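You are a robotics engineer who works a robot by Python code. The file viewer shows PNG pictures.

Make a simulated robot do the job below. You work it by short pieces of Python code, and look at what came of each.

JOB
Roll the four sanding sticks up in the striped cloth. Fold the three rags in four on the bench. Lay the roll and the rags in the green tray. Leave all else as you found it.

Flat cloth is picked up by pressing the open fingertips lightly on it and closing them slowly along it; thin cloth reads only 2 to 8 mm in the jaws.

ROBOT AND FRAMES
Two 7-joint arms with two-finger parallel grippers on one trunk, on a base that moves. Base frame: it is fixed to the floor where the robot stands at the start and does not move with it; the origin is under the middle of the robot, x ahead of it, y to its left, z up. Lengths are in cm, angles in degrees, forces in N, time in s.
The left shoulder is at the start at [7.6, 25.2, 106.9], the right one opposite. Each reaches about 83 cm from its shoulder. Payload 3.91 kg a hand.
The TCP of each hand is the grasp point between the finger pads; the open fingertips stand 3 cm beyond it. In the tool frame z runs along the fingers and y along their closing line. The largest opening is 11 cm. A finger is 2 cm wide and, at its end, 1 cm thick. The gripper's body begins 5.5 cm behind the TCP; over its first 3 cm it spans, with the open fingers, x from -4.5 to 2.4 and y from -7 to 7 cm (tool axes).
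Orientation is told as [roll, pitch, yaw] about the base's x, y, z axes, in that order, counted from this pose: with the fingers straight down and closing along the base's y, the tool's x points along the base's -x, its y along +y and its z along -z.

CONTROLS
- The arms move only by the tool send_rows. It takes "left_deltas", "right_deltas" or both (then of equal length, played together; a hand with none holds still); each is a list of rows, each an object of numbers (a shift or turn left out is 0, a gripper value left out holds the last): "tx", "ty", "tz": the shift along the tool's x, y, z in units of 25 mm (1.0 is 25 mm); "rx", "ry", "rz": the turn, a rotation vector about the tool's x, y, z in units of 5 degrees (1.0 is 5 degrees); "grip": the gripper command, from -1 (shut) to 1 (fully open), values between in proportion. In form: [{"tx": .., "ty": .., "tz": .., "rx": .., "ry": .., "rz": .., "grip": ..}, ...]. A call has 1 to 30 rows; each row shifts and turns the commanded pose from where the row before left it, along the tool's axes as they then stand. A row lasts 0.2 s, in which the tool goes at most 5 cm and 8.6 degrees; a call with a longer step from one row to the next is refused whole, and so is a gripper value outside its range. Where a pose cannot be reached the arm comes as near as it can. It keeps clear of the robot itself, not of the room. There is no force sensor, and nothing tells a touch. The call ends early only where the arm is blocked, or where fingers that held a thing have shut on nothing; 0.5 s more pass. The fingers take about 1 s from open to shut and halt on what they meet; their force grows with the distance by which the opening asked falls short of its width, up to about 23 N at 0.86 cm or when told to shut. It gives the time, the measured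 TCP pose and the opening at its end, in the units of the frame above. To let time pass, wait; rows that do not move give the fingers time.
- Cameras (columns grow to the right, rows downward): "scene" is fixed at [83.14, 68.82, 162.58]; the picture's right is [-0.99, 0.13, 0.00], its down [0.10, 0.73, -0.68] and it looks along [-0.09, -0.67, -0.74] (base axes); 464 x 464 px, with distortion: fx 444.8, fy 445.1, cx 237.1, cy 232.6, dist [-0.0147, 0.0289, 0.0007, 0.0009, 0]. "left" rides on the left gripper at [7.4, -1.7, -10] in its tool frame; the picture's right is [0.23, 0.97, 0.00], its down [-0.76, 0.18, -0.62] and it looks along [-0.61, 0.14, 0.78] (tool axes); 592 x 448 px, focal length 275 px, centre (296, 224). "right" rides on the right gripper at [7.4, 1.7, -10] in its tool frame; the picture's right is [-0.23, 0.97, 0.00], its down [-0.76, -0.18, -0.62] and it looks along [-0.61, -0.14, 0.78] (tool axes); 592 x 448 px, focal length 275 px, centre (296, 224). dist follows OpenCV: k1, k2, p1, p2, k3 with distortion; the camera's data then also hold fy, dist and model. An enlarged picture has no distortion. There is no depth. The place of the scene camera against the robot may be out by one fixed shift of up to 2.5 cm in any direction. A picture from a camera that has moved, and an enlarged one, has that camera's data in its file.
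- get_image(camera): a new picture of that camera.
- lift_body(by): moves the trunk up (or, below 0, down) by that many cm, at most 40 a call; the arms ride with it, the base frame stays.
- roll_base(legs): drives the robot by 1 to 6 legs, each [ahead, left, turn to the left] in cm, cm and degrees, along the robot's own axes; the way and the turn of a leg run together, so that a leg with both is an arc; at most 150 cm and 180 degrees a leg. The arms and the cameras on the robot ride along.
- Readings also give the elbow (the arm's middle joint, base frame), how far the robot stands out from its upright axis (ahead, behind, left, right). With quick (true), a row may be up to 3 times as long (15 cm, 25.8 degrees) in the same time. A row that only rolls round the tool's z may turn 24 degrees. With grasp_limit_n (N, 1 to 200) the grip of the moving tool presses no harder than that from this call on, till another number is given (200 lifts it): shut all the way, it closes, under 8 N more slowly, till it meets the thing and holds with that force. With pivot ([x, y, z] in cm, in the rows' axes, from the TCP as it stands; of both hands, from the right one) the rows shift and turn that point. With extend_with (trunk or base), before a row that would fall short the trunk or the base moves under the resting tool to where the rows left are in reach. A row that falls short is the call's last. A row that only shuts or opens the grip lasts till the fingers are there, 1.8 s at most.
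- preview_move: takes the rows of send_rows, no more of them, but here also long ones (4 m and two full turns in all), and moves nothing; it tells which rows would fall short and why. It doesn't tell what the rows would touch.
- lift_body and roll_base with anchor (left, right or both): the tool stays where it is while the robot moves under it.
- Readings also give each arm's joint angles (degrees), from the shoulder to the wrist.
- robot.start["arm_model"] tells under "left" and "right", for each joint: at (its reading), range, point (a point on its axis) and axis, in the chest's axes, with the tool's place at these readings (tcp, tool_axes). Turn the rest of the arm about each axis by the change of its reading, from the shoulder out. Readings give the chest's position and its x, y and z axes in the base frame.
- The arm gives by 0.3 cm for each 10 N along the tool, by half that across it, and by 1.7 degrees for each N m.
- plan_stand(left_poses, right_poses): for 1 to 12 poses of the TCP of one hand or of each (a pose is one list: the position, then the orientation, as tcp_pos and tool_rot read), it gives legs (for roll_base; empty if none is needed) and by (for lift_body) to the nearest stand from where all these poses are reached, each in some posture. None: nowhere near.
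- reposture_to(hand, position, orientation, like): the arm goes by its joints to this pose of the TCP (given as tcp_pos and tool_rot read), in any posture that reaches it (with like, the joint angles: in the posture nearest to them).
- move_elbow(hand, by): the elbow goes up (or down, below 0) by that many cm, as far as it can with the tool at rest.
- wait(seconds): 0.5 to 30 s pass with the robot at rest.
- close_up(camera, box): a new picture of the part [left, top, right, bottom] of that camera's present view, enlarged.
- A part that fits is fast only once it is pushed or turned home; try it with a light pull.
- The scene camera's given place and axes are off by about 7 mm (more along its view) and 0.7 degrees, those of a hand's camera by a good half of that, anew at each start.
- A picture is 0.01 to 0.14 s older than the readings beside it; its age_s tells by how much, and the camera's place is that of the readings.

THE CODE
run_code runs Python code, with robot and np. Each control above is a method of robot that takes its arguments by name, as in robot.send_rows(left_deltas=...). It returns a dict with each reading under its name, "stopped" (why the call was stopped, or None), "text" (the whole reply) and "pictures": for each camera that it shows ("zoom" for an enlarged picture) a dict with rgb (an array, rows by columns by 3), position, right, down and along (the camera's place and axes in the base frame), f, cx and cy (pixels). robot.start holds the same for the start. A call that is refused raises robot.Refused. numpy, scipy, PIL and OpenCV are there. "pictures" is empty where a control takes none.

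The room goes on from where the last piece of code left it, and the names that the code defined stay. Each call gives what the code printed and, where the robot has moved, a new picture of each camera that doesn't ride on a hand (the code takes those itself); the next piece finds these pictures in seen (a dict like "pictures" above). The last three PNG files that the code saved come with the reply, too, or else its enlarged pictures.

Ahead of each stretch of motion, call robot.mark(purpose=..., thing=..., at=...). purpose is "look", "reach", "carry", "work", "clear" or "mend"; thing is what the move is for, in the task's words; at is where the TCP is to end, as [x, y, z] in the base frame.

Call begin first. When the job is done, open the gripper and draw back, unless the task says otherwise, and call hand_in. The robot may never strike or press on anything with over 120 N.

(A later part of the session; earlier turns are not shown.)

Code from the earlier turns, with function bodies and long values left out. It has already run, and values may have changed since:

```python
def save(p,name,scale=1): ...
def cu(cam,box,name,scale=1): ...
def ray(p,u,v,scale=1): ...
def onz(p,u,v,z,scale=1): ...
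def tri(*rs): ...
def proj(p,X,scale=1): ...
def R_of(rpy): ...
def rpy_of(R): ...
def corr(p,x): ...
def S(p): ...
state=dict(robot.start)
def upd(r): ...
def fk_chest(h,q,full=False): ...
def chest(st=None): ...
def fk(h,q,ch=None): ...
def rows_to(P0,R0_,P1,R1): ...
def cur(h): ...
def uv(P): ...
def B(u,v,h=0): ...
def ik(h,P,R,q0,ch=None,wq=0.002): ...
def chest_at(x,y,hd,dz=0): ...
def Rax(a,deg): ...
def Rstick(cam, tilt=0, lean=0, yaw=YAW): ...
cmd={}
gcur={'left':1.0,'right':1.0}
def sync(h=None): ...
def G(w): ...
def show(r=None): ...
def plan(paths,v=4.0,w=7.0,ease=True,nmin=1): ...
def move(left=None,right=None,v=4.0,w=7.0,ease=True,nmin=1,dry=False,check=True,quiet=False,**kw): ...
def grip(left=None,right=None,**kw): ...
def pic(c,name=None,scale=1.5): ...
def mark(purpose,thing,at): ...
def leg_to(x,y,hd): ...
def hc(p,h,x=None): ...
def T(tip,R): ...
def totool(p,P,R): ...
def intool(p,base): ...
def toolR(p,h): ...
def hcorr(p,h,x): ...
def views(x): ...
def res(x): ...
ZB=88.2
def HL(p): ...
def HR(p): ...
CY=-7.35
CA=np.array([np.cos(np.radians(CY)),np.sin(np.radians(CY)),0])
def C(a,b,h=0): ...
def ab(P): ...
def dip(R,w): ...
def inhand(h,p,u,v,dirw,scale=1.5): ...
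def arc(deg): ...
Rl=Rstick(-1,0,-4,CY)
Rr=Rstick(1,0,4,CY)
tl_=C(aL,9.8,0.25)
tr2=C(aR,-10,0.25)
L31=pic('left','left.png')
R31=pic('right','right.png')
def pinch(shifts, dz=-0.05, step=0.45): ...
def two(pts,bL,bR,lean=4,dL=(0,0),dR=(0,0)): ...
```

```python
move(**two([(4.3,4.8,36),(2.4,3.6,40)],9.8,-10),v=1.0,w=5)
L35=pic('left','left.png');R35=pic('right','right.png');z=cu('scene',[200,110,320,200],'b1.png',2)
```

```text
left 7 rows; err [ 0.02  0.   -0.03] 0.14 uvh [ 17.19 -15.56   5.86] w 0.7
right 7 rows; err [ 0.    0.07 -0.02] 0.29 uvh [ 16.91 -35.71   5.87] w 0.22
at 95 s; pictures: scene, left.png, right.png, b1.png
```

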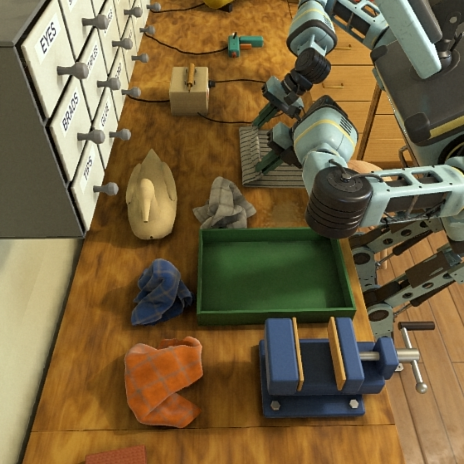

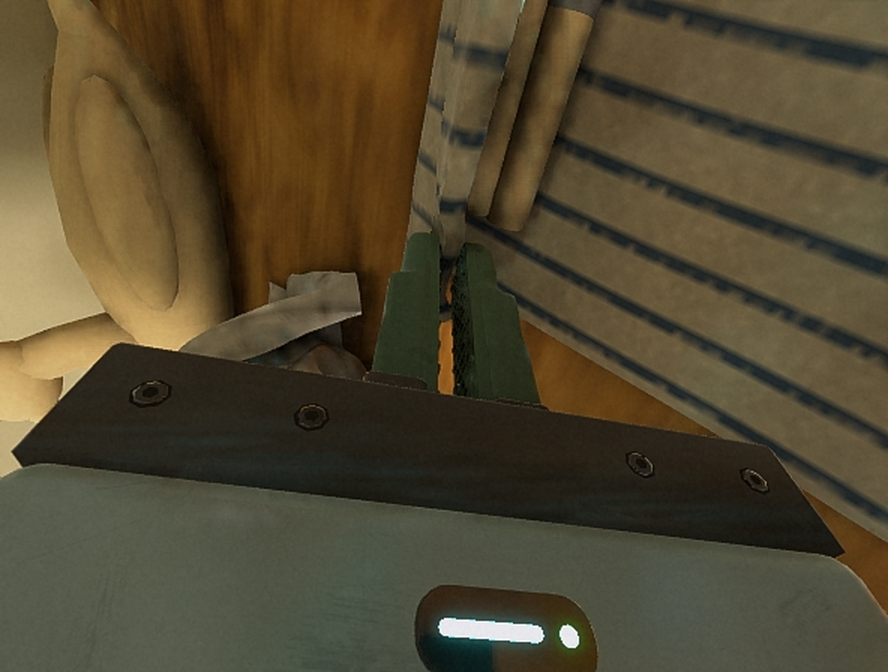

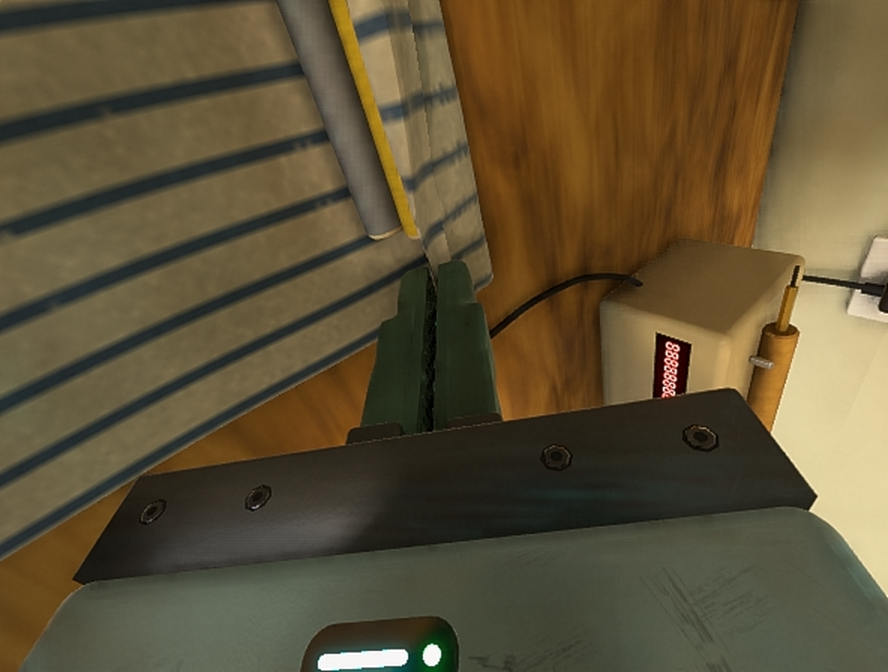

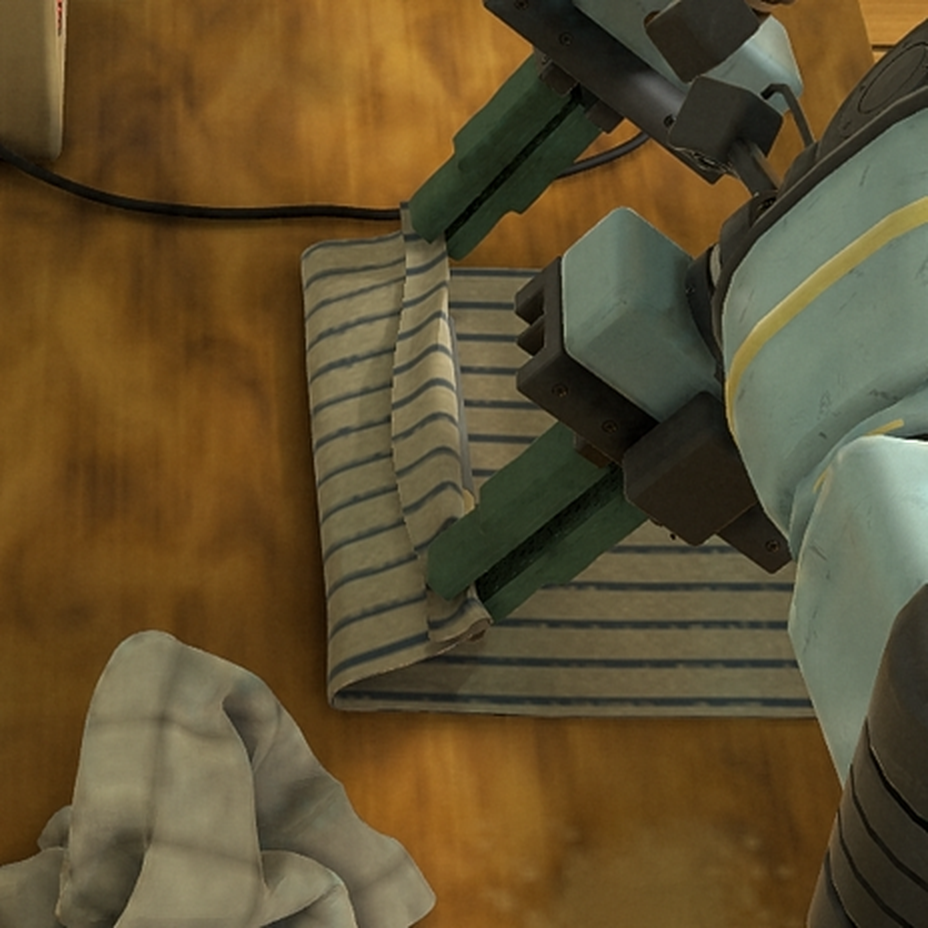

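```python
move(**two([(1.2,2.7,40),(0.4,1.8,40)],9.8,-10),v=0.8,w=5)
L36=pic('left','left.png');R36=pic('right','right.png');z=cu('scene',[200,110,320,200],'b1.png',2)
```

```text
left 6 rows; err [ 0.    0.01 -0.02] 0.14 uvh [ 15.18 -15.53   4.07] w 0.7
right 6 rows; err [-0.08 -0.01 -0.  ] 0.29 uvh [ 14.83 -35.77   4.09] w 0.22
at 97 s; pictures: scene, left.png, right.png, b1.png
```

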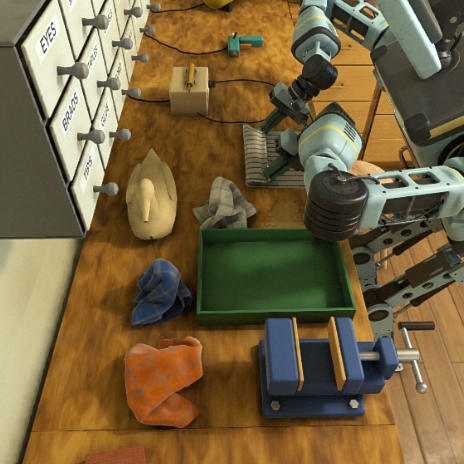

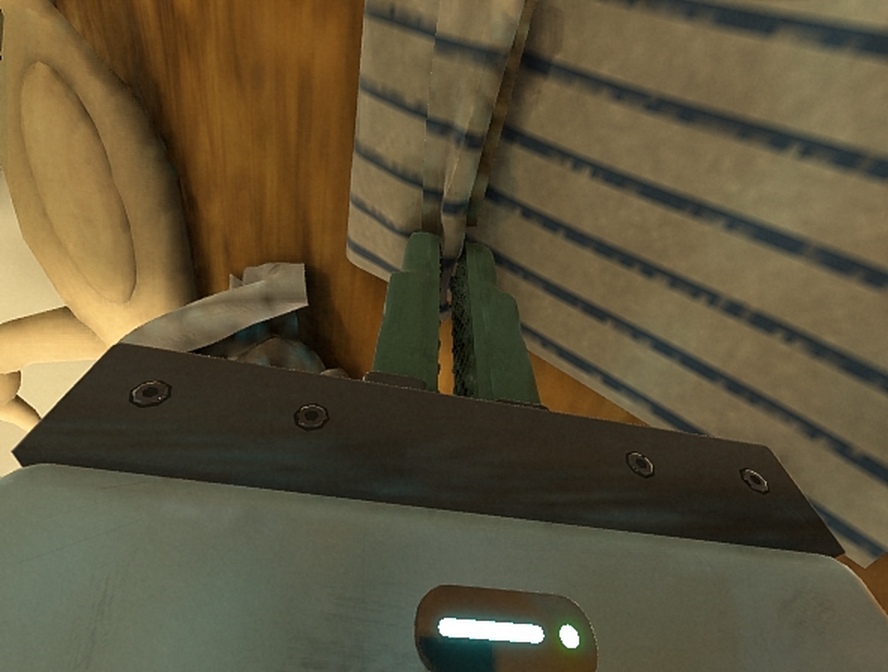

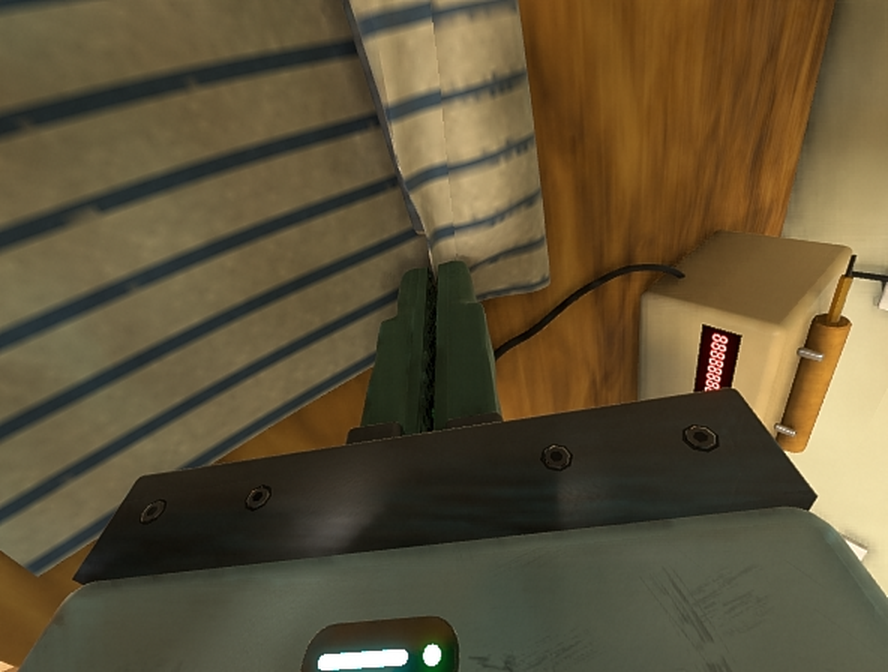

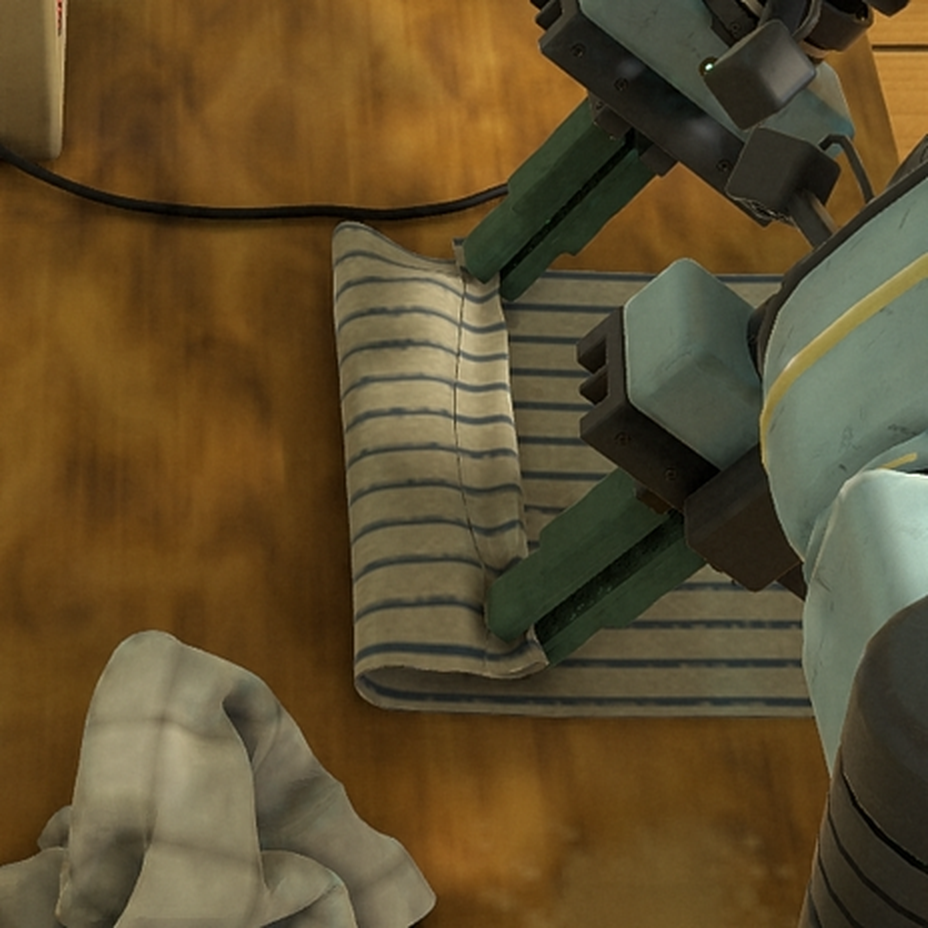

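```python
mark('clear','striped cloth',T(C(-5,9.8,6),Rstick(-1,25,-4,CY)))
grip(left=1.8,right=1.6)
m=two([(-1.5,2.8,40),(-5,6,25)],9.8,-10)
move(**m,v=2,w=6)
L37=pic('left','left.png');R37=pic('right','right.png');z=cu('scene',[200,110,320,200],'b1.png',2)
```

```text
grip 1.81 1.63 None
PREVIEW 6 rows: right hand would fall short: row 2 (row 2: joint 4 at its end (1 is at the shoulder); short by 1.4 cm and 0.0 degrees; another posture of the arm reaches the last pose; with extend_with the robot looks for a place from which the rows are in reach)
Traceback (most recent call last):
  File "code57", line 5, in <module>
    move(**m,v=2,w=6)
    ~~~~^^^^^^^^^^^^^
  File "code10", line 52, in move
    raise RuntimeError('not in reach')
RuntimeError: not in reach
at 97 s; pictures: scene
```

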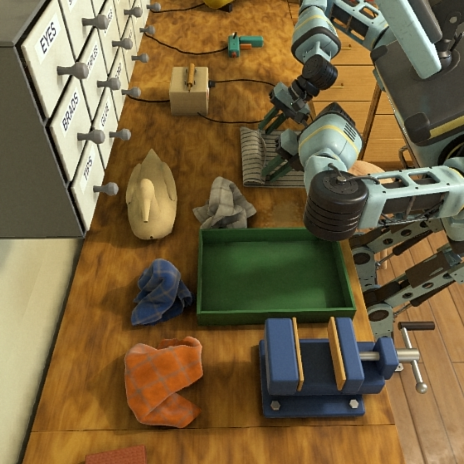

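```python
m=two([(-0.6,3.2,32),(-3,6.5,12)],9.8,-10)
move(**m,v=2,w=6)
L37=pic('left','left.png');R37=pic('right','right.png');z=cu('scene',[200,110,320,200],'b1.png',2)
```

```text
left 7 rows; err [ 0.05 -0.   -0.01] 0.34 uvh [ 13.13 -15.5    9.42] w 1.81
right 7 rows; err [-0.05  0.02 -0.01] 0.25 uvh [ 12.76 -35.71   9.42] w 1.63
at 99 s; pictures: scene, left.png, right.png, b1.png
```

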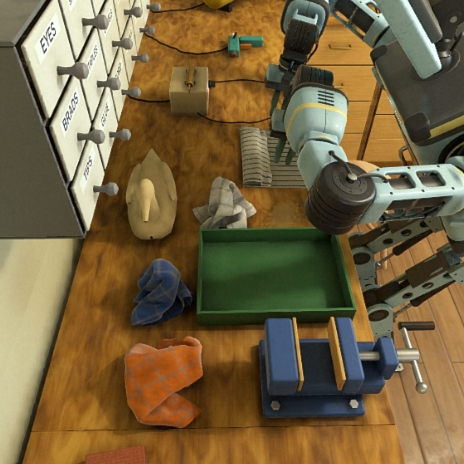

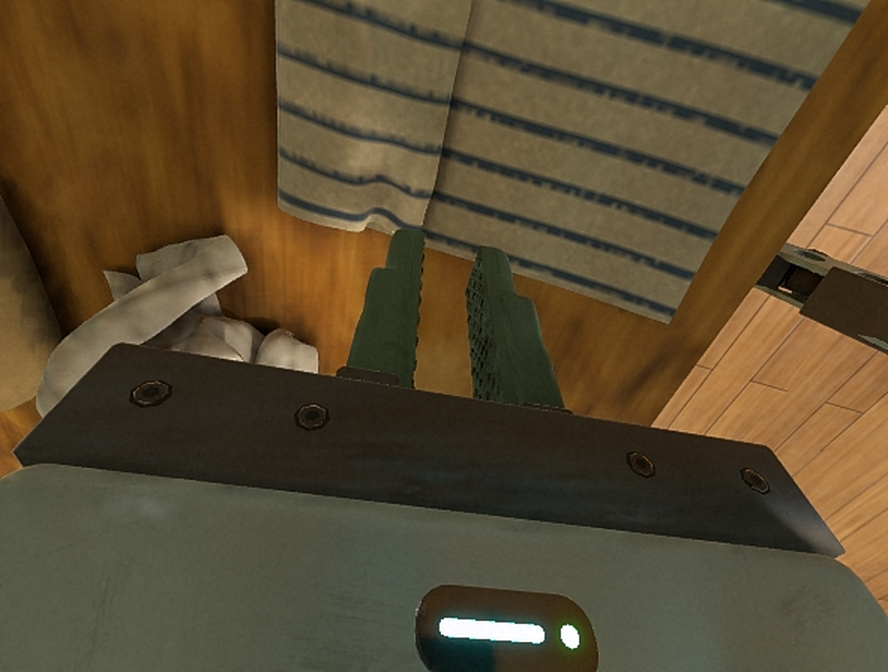

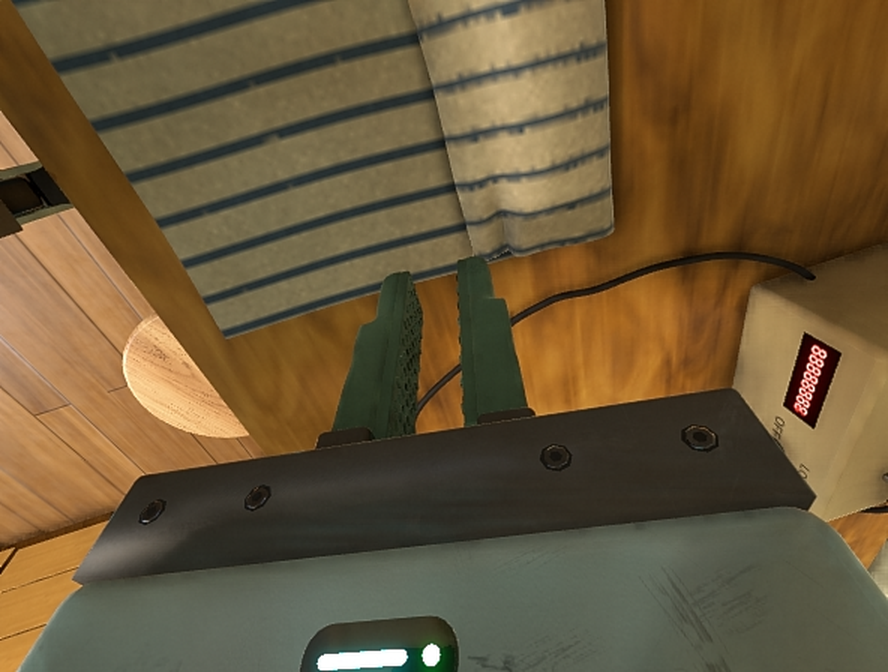

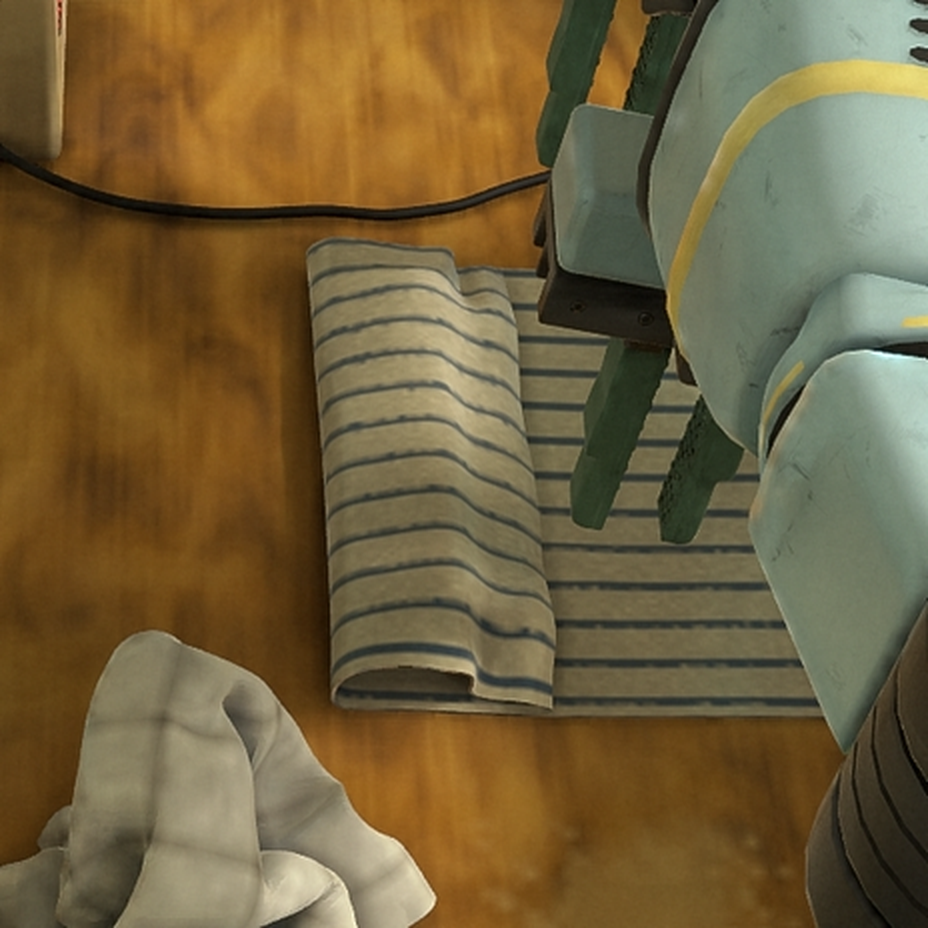

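```python
print('edge',[ab(onz(HL(L37),u,v,ZB+.4,1.5)) for u,v in[(473,0),(445,140),(424,228)]],[ab(onz(HR(R37),u,v,ZB+.4,1.5)) for u,v in[(409,0),(443,140),(474,256)]])
print('back',[ab(onz(HL(L37),u,v,ZB+1.5,1.5)) for u,v in[(274,0),(277,205)]],[ab(onz(HR(R37),u,v,ZB+1.5,1.5)) for u,v in[(606,0),(613,230)]])
print('near',[ab(onz(HL(L37),u,v,ZB+.2,1.5)) for u,v in[(868,0),(668,323)]],[ab(onz(HR(R37),u,v,ZB+.2,1.5)) for u,v in[(17,0),(225,337)]])
print('scene',[ab(onz(S(z),u,v,ZB+h,2)) for u,v,h in[(553,709,.4),(510,275,.4),(335,705,.5),(325,450,1.5),(450,455,3),(410,668,2.6)]])
```

```text
edge [array([-1.06,  2.12,  0.4 ]), array([-1.1 ,  7.01,  0.4 ]), array([-0.97, 11.12,  0.4 ])] [array([-0.84, -1.2 ,  0.4 ]), array([-0.71, -6.18,  0.4 ]), array([ -0.43, -11.9 ,   0.4 ])]
back [array([6.2 , 3.75, 1.5 ]), array([ 6.11, 11.66,  1.5 ])] [array([ 6.37, -2.91,  1.5 ]), array([  6.58, -12.24,   1.5 ])]
near [array([-13.93,  -0.57,   0.2 ]), array([-14.08,  12.42,   0.2 ])] [array([-13.69,   1.6 ,   0.2 ]), array([-13.98, -12.3 ,   0.2 ])]
scene [array([-0.73, 12.36,  0.4 ]), array([ -0.71, -11.81,   0.4 ]), array([ 6.38, 12.27,  0.5 ]), array([6.47, 0.17, 1.5 ]), array([2.3 , 2.39, 3.  ]), array([ 4.04, 12.86,  2.6 ])]
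at 99 s; pictures: none, as the robot has not moved
```

```python
for j4 in(120,130,140,144):
    q=np.array(state['right_joint angles']);q[3]=j4;p,r,pts=fk('right',q);print(j4,np.linalg.norm(pts[5]-pts[1]))
print(uv(pts[1]),uv(fk('left',state['left_joint angles'])[2][1]))
m=two([(-9,4,0),(-11.5,0.2,0)],9.8,-10)
move(**m,dry=True)
```

```text
120 37.26049534888127
130 32.566574885160364
140 27.630920707758843
144 25.598115563328328
[-22.55 -43.77  18.85] [-22.96   6.63  18.85]
PREVIEW 5 rows: every row is in reach
at 99 s; pictures: scene
```

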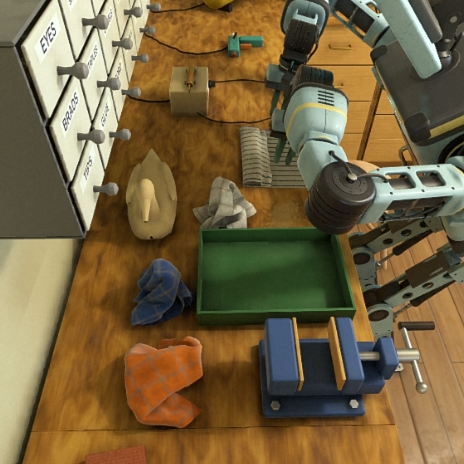

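```python
Rl=Rstick(-1,0,-4,CY);Rr=Rstick(1,0,4,CY)
tl_=C(-13.45+1.85,9.8,0.15);tr2=C(-13.35+1.85,-9.8,0.15)
mark('reach','striped cloth',T(tl_,Rl))
move(left=[(T(tl_+[0.7,0,3],Rl),Rl,3.7),(T(tl_+[0,0,1],Rl),Rl)],right=[(T(tr2+[0.7,0,3],Rr),Rr,3.7),(T(tr2+[0,0,1],Rr),Rr)],v=2.5)
move(left=[(T(tl_,Rl),Rl)],right=[(T(tr2,Rr),Rr)],v=1.0)
L38=pic('left','left.png');R38=pic('right','right.png')
```

```text
left 7 rows; err [ 0.    0.04 -0.01] 0.27 uvh [  5.1  -15.37   4.13] w 3.63
right 7 rows; err [-0.05  0.02 -0.01] 0.21 uvh [  4.88 -35.41   4.13] w 3.63
left 1 rows; err [-0.05  0.03  0.08] 0.27 uvh [  5.05 -15.38   3.22] w 3.63
right 1 rows; err [-0.07 -0.01  0.07] 0.23 uvh [  4.87 -35.45   3.21] w 3.63
at 102 s; pictures: scene, left.png, right.png
```

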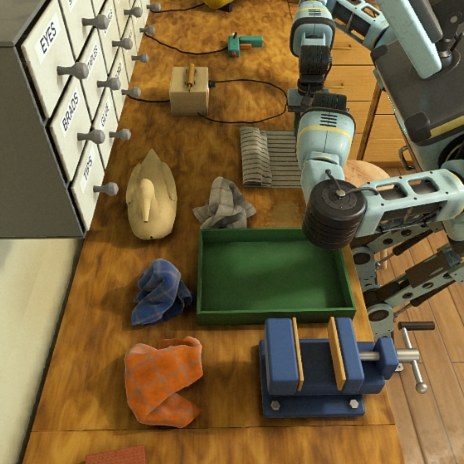

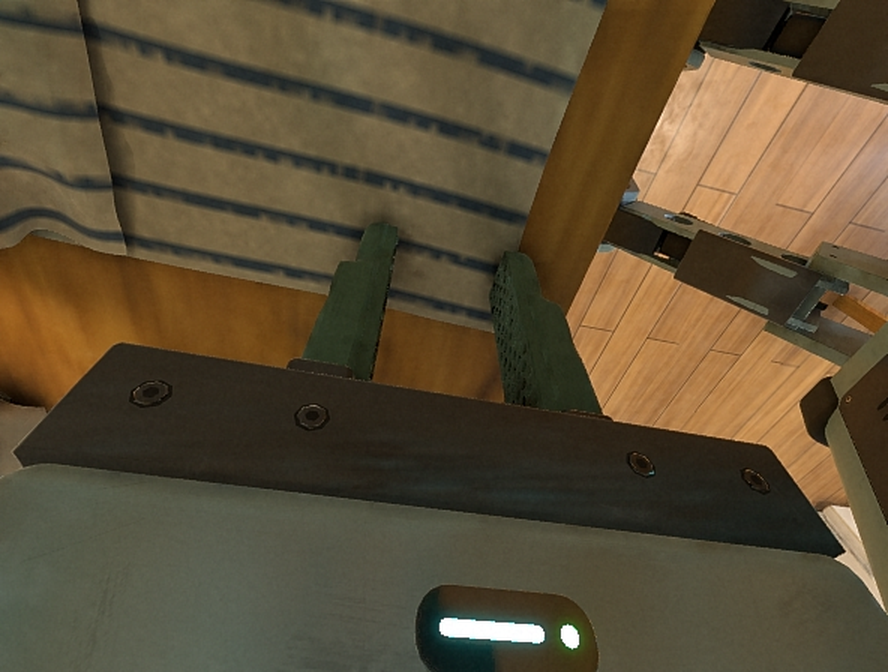

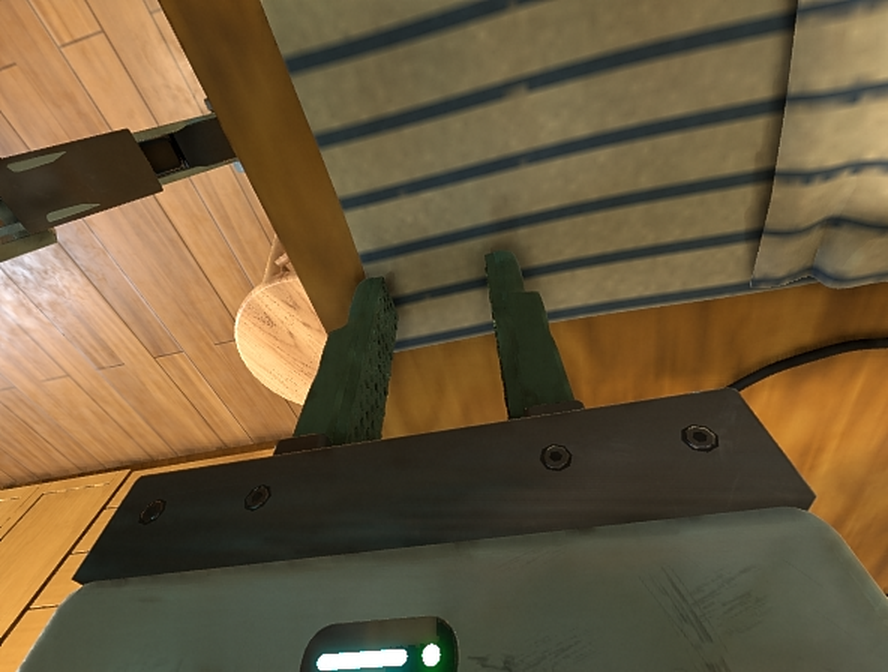

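```python
pinch({'left':0.9*CA,'right':0.9*CA},dz=-0.1)
L39=pic('left','left.png');R39=pic('right','right.png')
```

```text
left err [-0.17 -0.02  0.18] w 0.78 None
right err [-0.16  0.05  0.17] w 0.26 None
at 104 s; pictures: scene, left.png, right.png
```

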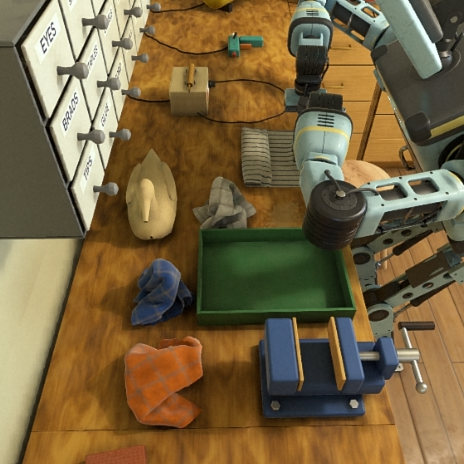

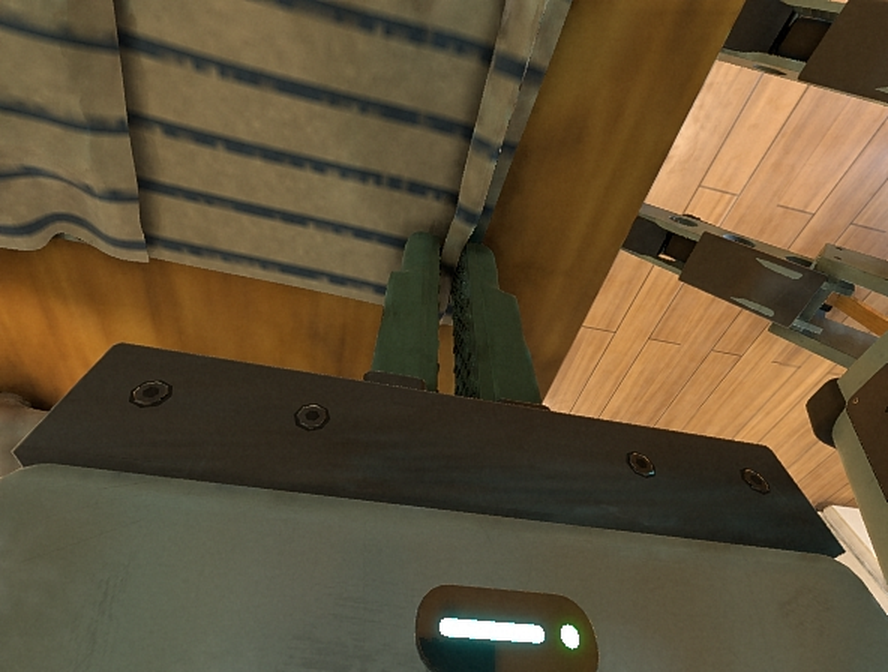

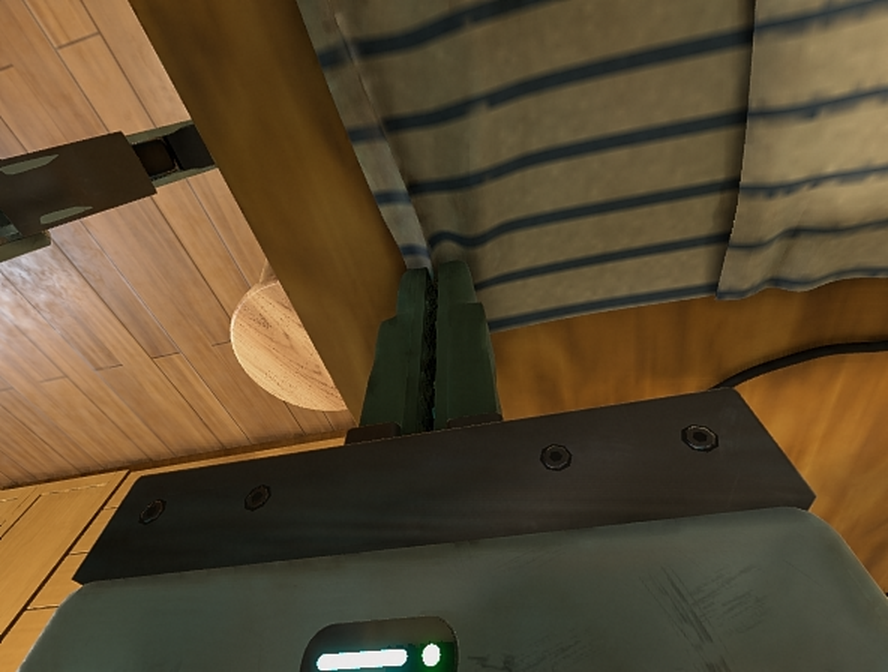

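```python
mark('work','striped cloth',T(C(9,9.8,1.6),Rstick(-1,-10,-4,CY)))
move(**two([(-9.8,3.5,0),(-6.8,8,0),(-2.5,10.8,-2),(2,11.3,-5),(5.8,9.8,-8)],9.8,-9.8),v=2.0,w=5)
L40=pic('left','left.png');R40=pic('right','right.png');z=cu('scene',[200,100,320,200],'b1.png',2)
```

```text
left 14 rows; err [-0.05 -0.01 -0.  ] 0.24 uvh [ 22.87 -15.66  12.76] w 0.78
right 14 rows; err [-0.06 -0.03 -0.04] 0.26 uvh [ 22.59 -35.69  12.72] w 0.26
at 107 s; pictures: scene, left.png, right.png, b1.png
```

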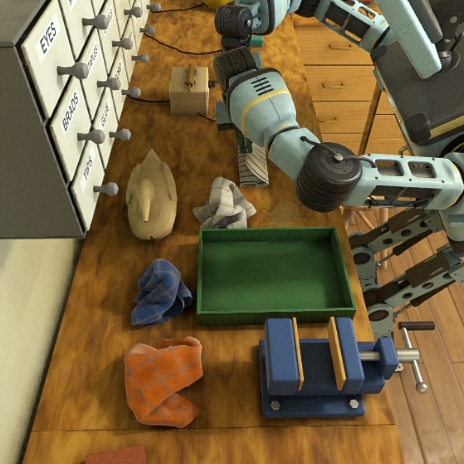

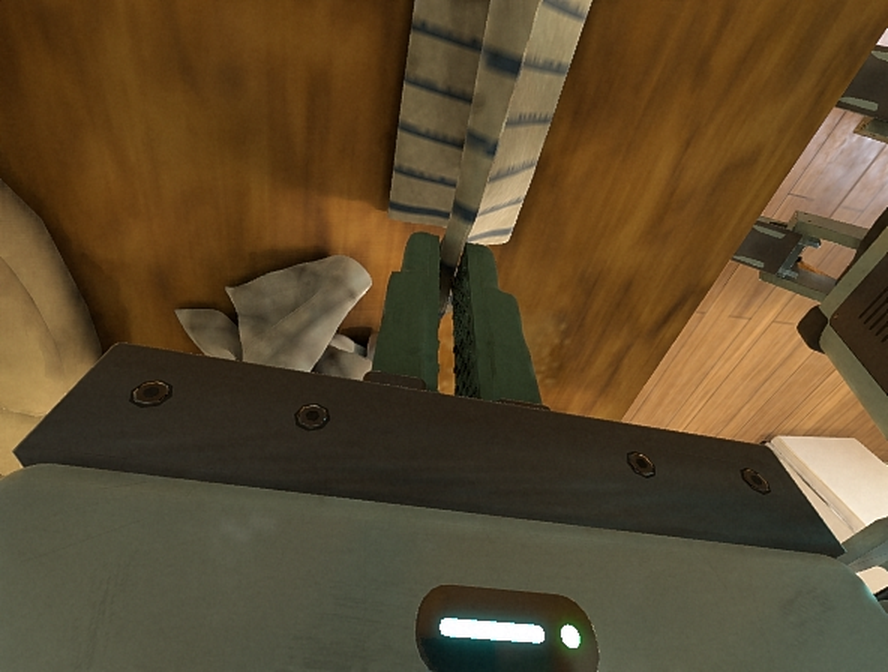

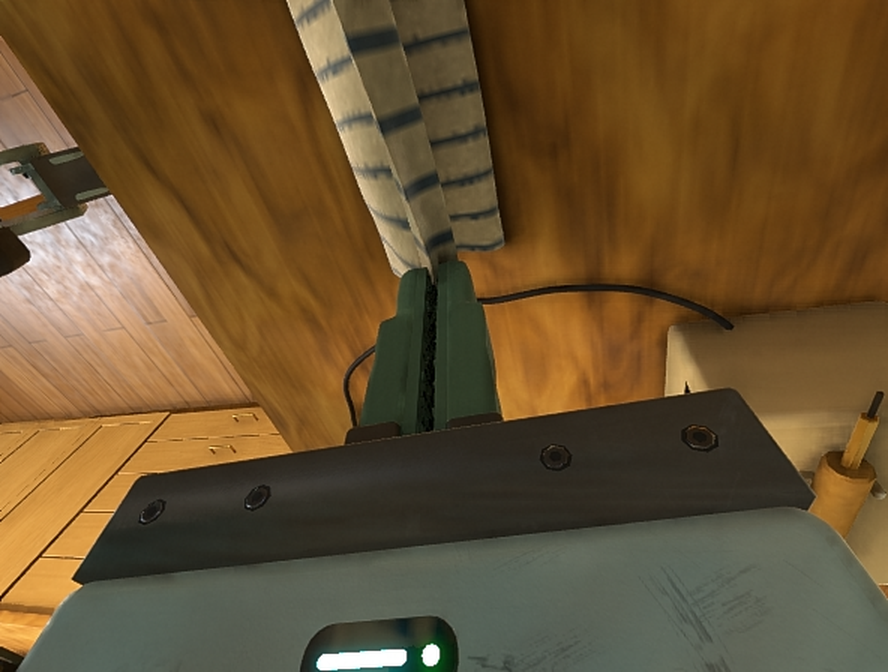

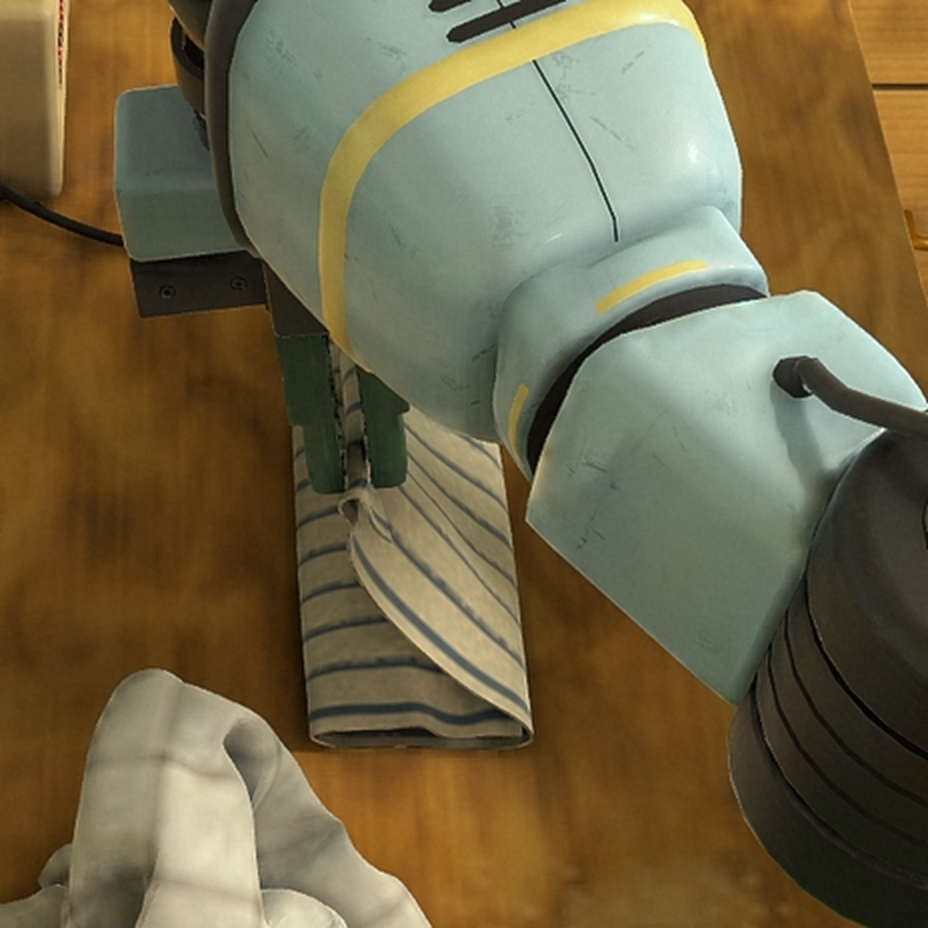

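```python
print('scene',[ab(onz(S(z),u,v,ZB+h,2)) for u,v,h in[(310,735,.6),(533,738,.6),(297,500,1),(505,500,1)]])
print([ab(onz(HL(L40),u,v,ZB+.9,1.5)) for u,v in[(414,0),(389,212),(508,241),(592,0)]],[ab(onz(HR(R40),u,v,ZB+.9,1.5)) for u,v in[(464,0),(505,243),(398,276),(288,0)]])
z2_=cu('scene',[228,160,280,200],'b1.png',2)
```

```text
scene [array([ 7.21, 11.98,  0.6 ]), array([-0.07, 12.13,  0.6 ]), array([7.45, 0.17, 1.  ]), array([0.2 , 0.16, 1.  ])]
[array([7.43, 2.48, 0.9 ]), array([ 7.13, 11.48,  0.9 ]), array([ 0.05, 12.  ,  0.9 ]), array([-0.14,  0.68,  0.9 ])] [array([ 7.47, -1.33,  0.9 ]), array([  7.52, -12.21,   0.9 ]), array([  0.77, -13.24,   0.9 ]), array([-0.06,  0.56,  0.9 ])]
at 107 s; pictures: b1.png
```

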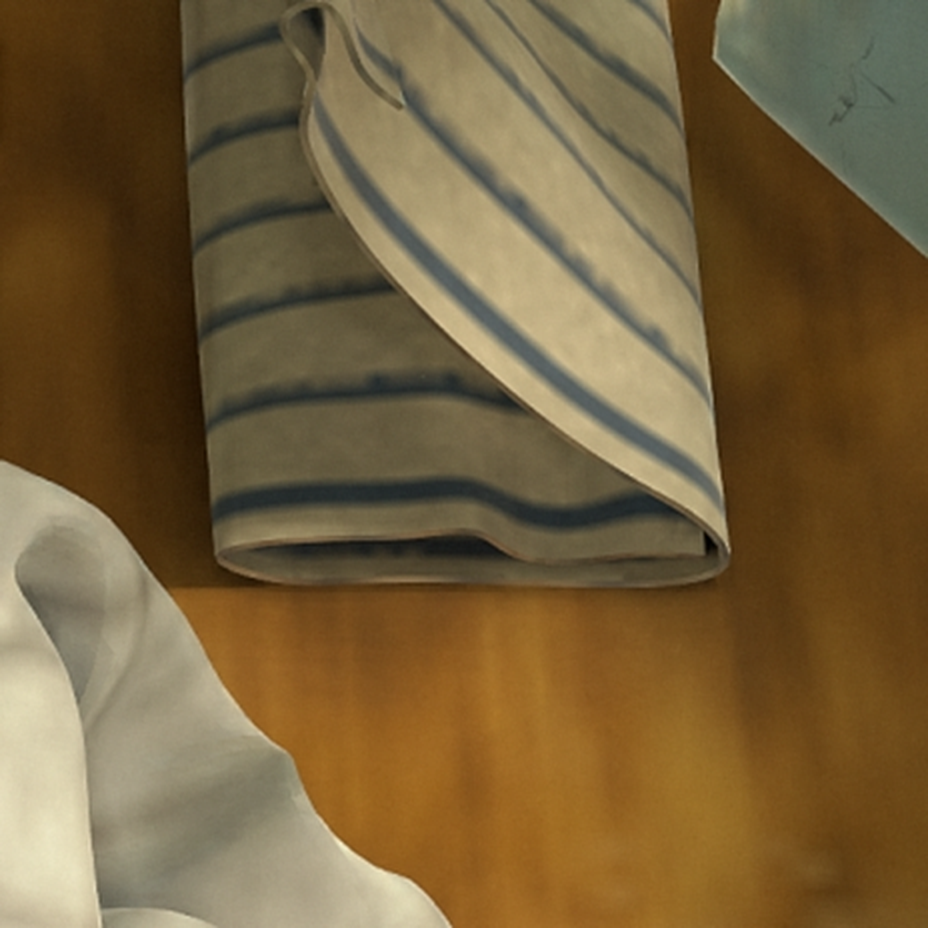

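```python
mark('mend','striped cloth',T(C(-10.8,9.8,0.8),Rstick(-1,0,-4,CY)))
move(**two([(1.5,10.2,-5),(-3,9.2,-2),(-7,6.3,0),(-9.7,2.8,0),(-10.6,0.8,0)],9.8,-9.8),v=2.2,w=5)
L41=pic('left','left.png');R41=pic('right','right.png');z=cu('scene',[200,100,320,200],'b1.png',2)
```

```text
left 12 rows; err [-0.01  0.02 -0.02] 0.11 uvh [  6.09 -15.4    3.77] w 0.78
right 12 rows; err [-0.05 -0.07  0.02] 0.3 uvh [  5.8  -35.51   3.81] w 0.26
at 110 s; pictures: scene, left.png, right.png, b1.png
```

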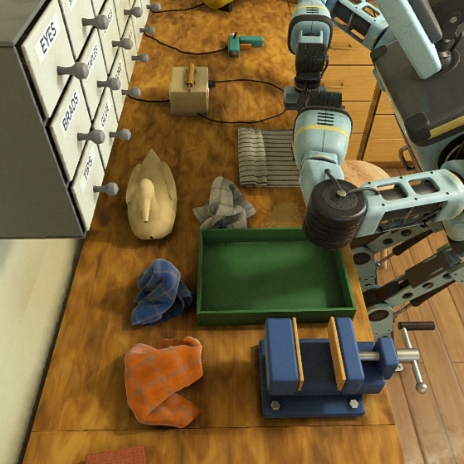

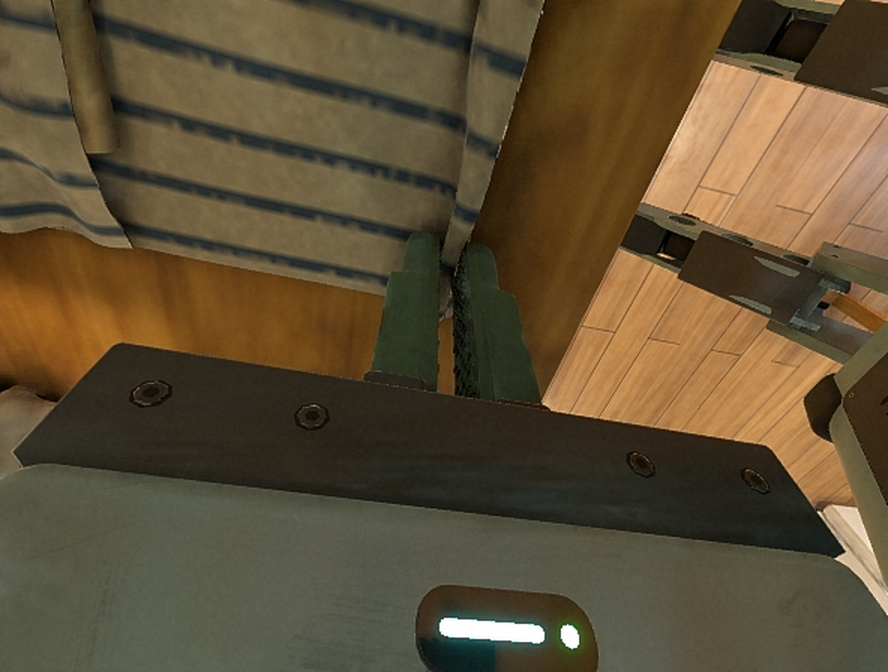

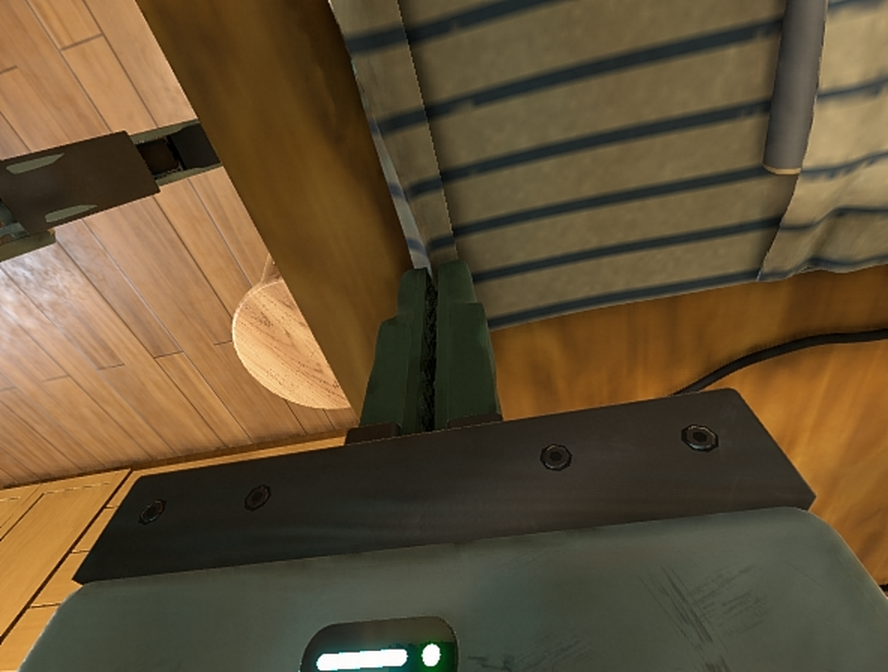

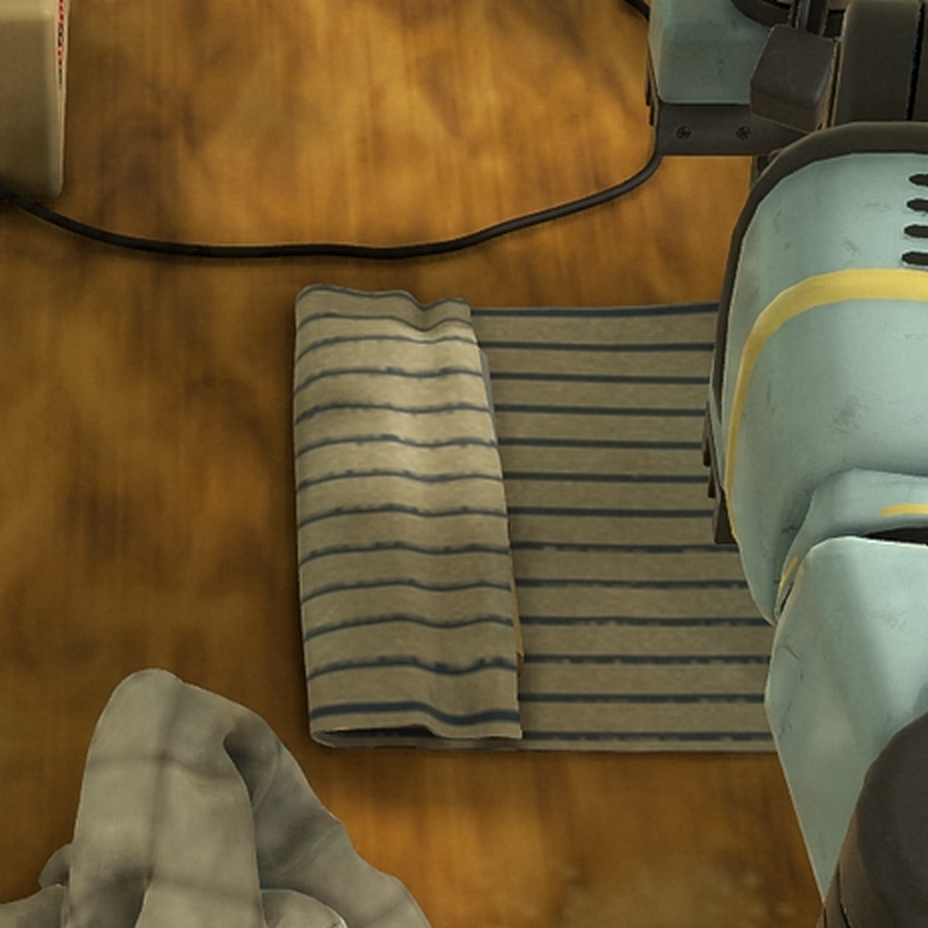

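```python
mark('reach','sanding sticks in the striped cloth',T(C(3.7,0,4),Rstick(1,-3,0,CY)))
grip(left=2.0,right=1.8)
Rl=Rstick(-1,0,-4,CY);Rr=Rstick(1,0,4,CY);Rg=Rstick(1,-3,0,CY)
Rpark=Rstick(-1,0,0,-30)
move(left=[(T(C(-11.2,10,3),Rl),Rl),(T(B(6,-6,9),Rstick(-1,0,0,-18)),Rstick(-1,0,0,-18),4),(T(B(6,2,12),Rpark),Rpark)],
     right=[(T(C(-11.2,-9.8,3),Rr),Rr),(T(C(-4,-5,6.5),Rg),Rg,6),(T(C(3.7,-0.2,4),Rg),Rg,9)],v=3)
R42=pic('right','right.png');z=cu('scene',[200,100,320,200],'b1.png',2)
```

```text
grip 1.96 1.74 None
left 10 rows; err [-0.02  0.1  -0.05] 0.33 uvh [ 5.97  2.1  14.95] w 3.96
right 10 rows; err [-0.03  0.   -0.05] 0.18 uvh [ 20.39 -25.82   6.95] w 9.03
at 113 s; pictures: scene, right.png, b1.png
```

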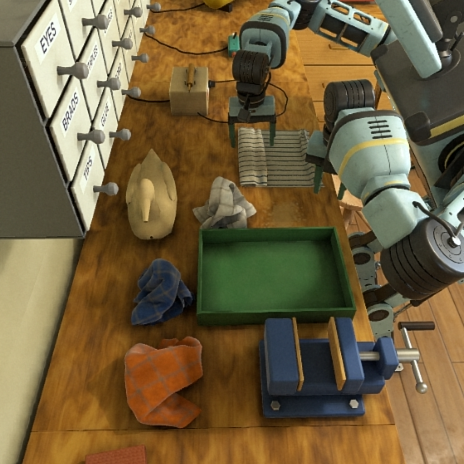

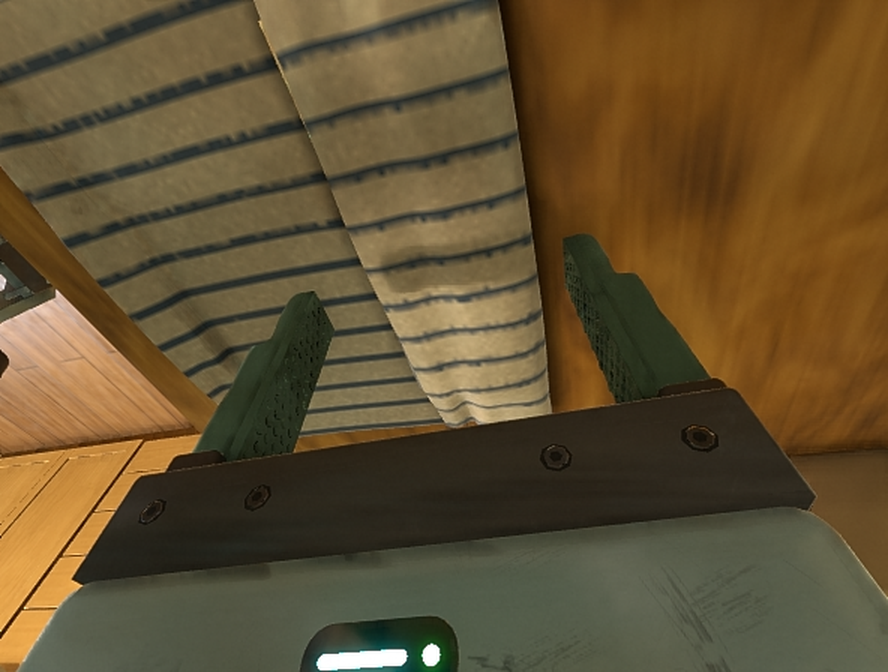

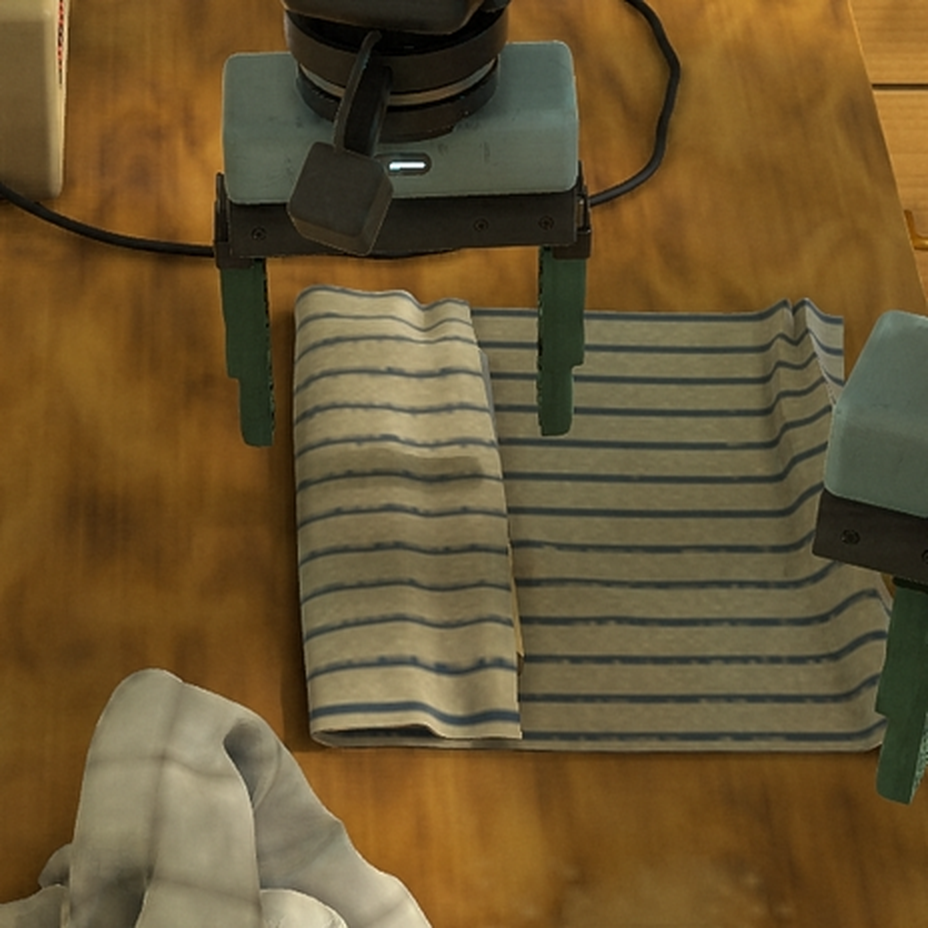

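```python
print([ab(onz(HR(R42),u,v,ZB+h,1.5)) for u,v,h in[(256,0,1.6),(345,220,1.6),(400,345,1.6),(498,0,1),(530,230,1),(545,340,1)]])
mark('work','sanding sticks in the striped cloth',T(C(5.6,0,0.35),Rg))
move(right=[(T(C(3.6,-0.2,0.36),Rg),Rg,8.4)],v=1.5)
move(right=[(T(C(4.6,-0.2,0.36),Rg),Rg,6.3),(T(C(5.5,-0.2,0.36),Rg),Rg,4.4)],v=0.25,ease=False,grasp_limit_n=10)
R43=pic('right','right.png');z=cu('scene',[200,100,320,200],'b1.png',2)
```

```text
[array([0.37, 8.99, 1.6 ]), array([0.35, 2.11, 1.6 ]), array([ 0.54, -4.49,  1.6 ]), array([7.23, 7.33, 1.  ]), array([ 7.36, -0.11,  1.  ]), array([ 7.45, -5.99,  1.  ])]
right 5 rows; err [-0.04 -0.07 -0.01] 0.25 uvh [ 20.29 -25.89   3.35] w 8.58
right 8 rows; err [-0.03 -0.03 -0.04] 0.21 uvh [ 22.19 -25.87   3.32] w 4.66
at 117 s; pictures: scene, right.png, b1.png
```

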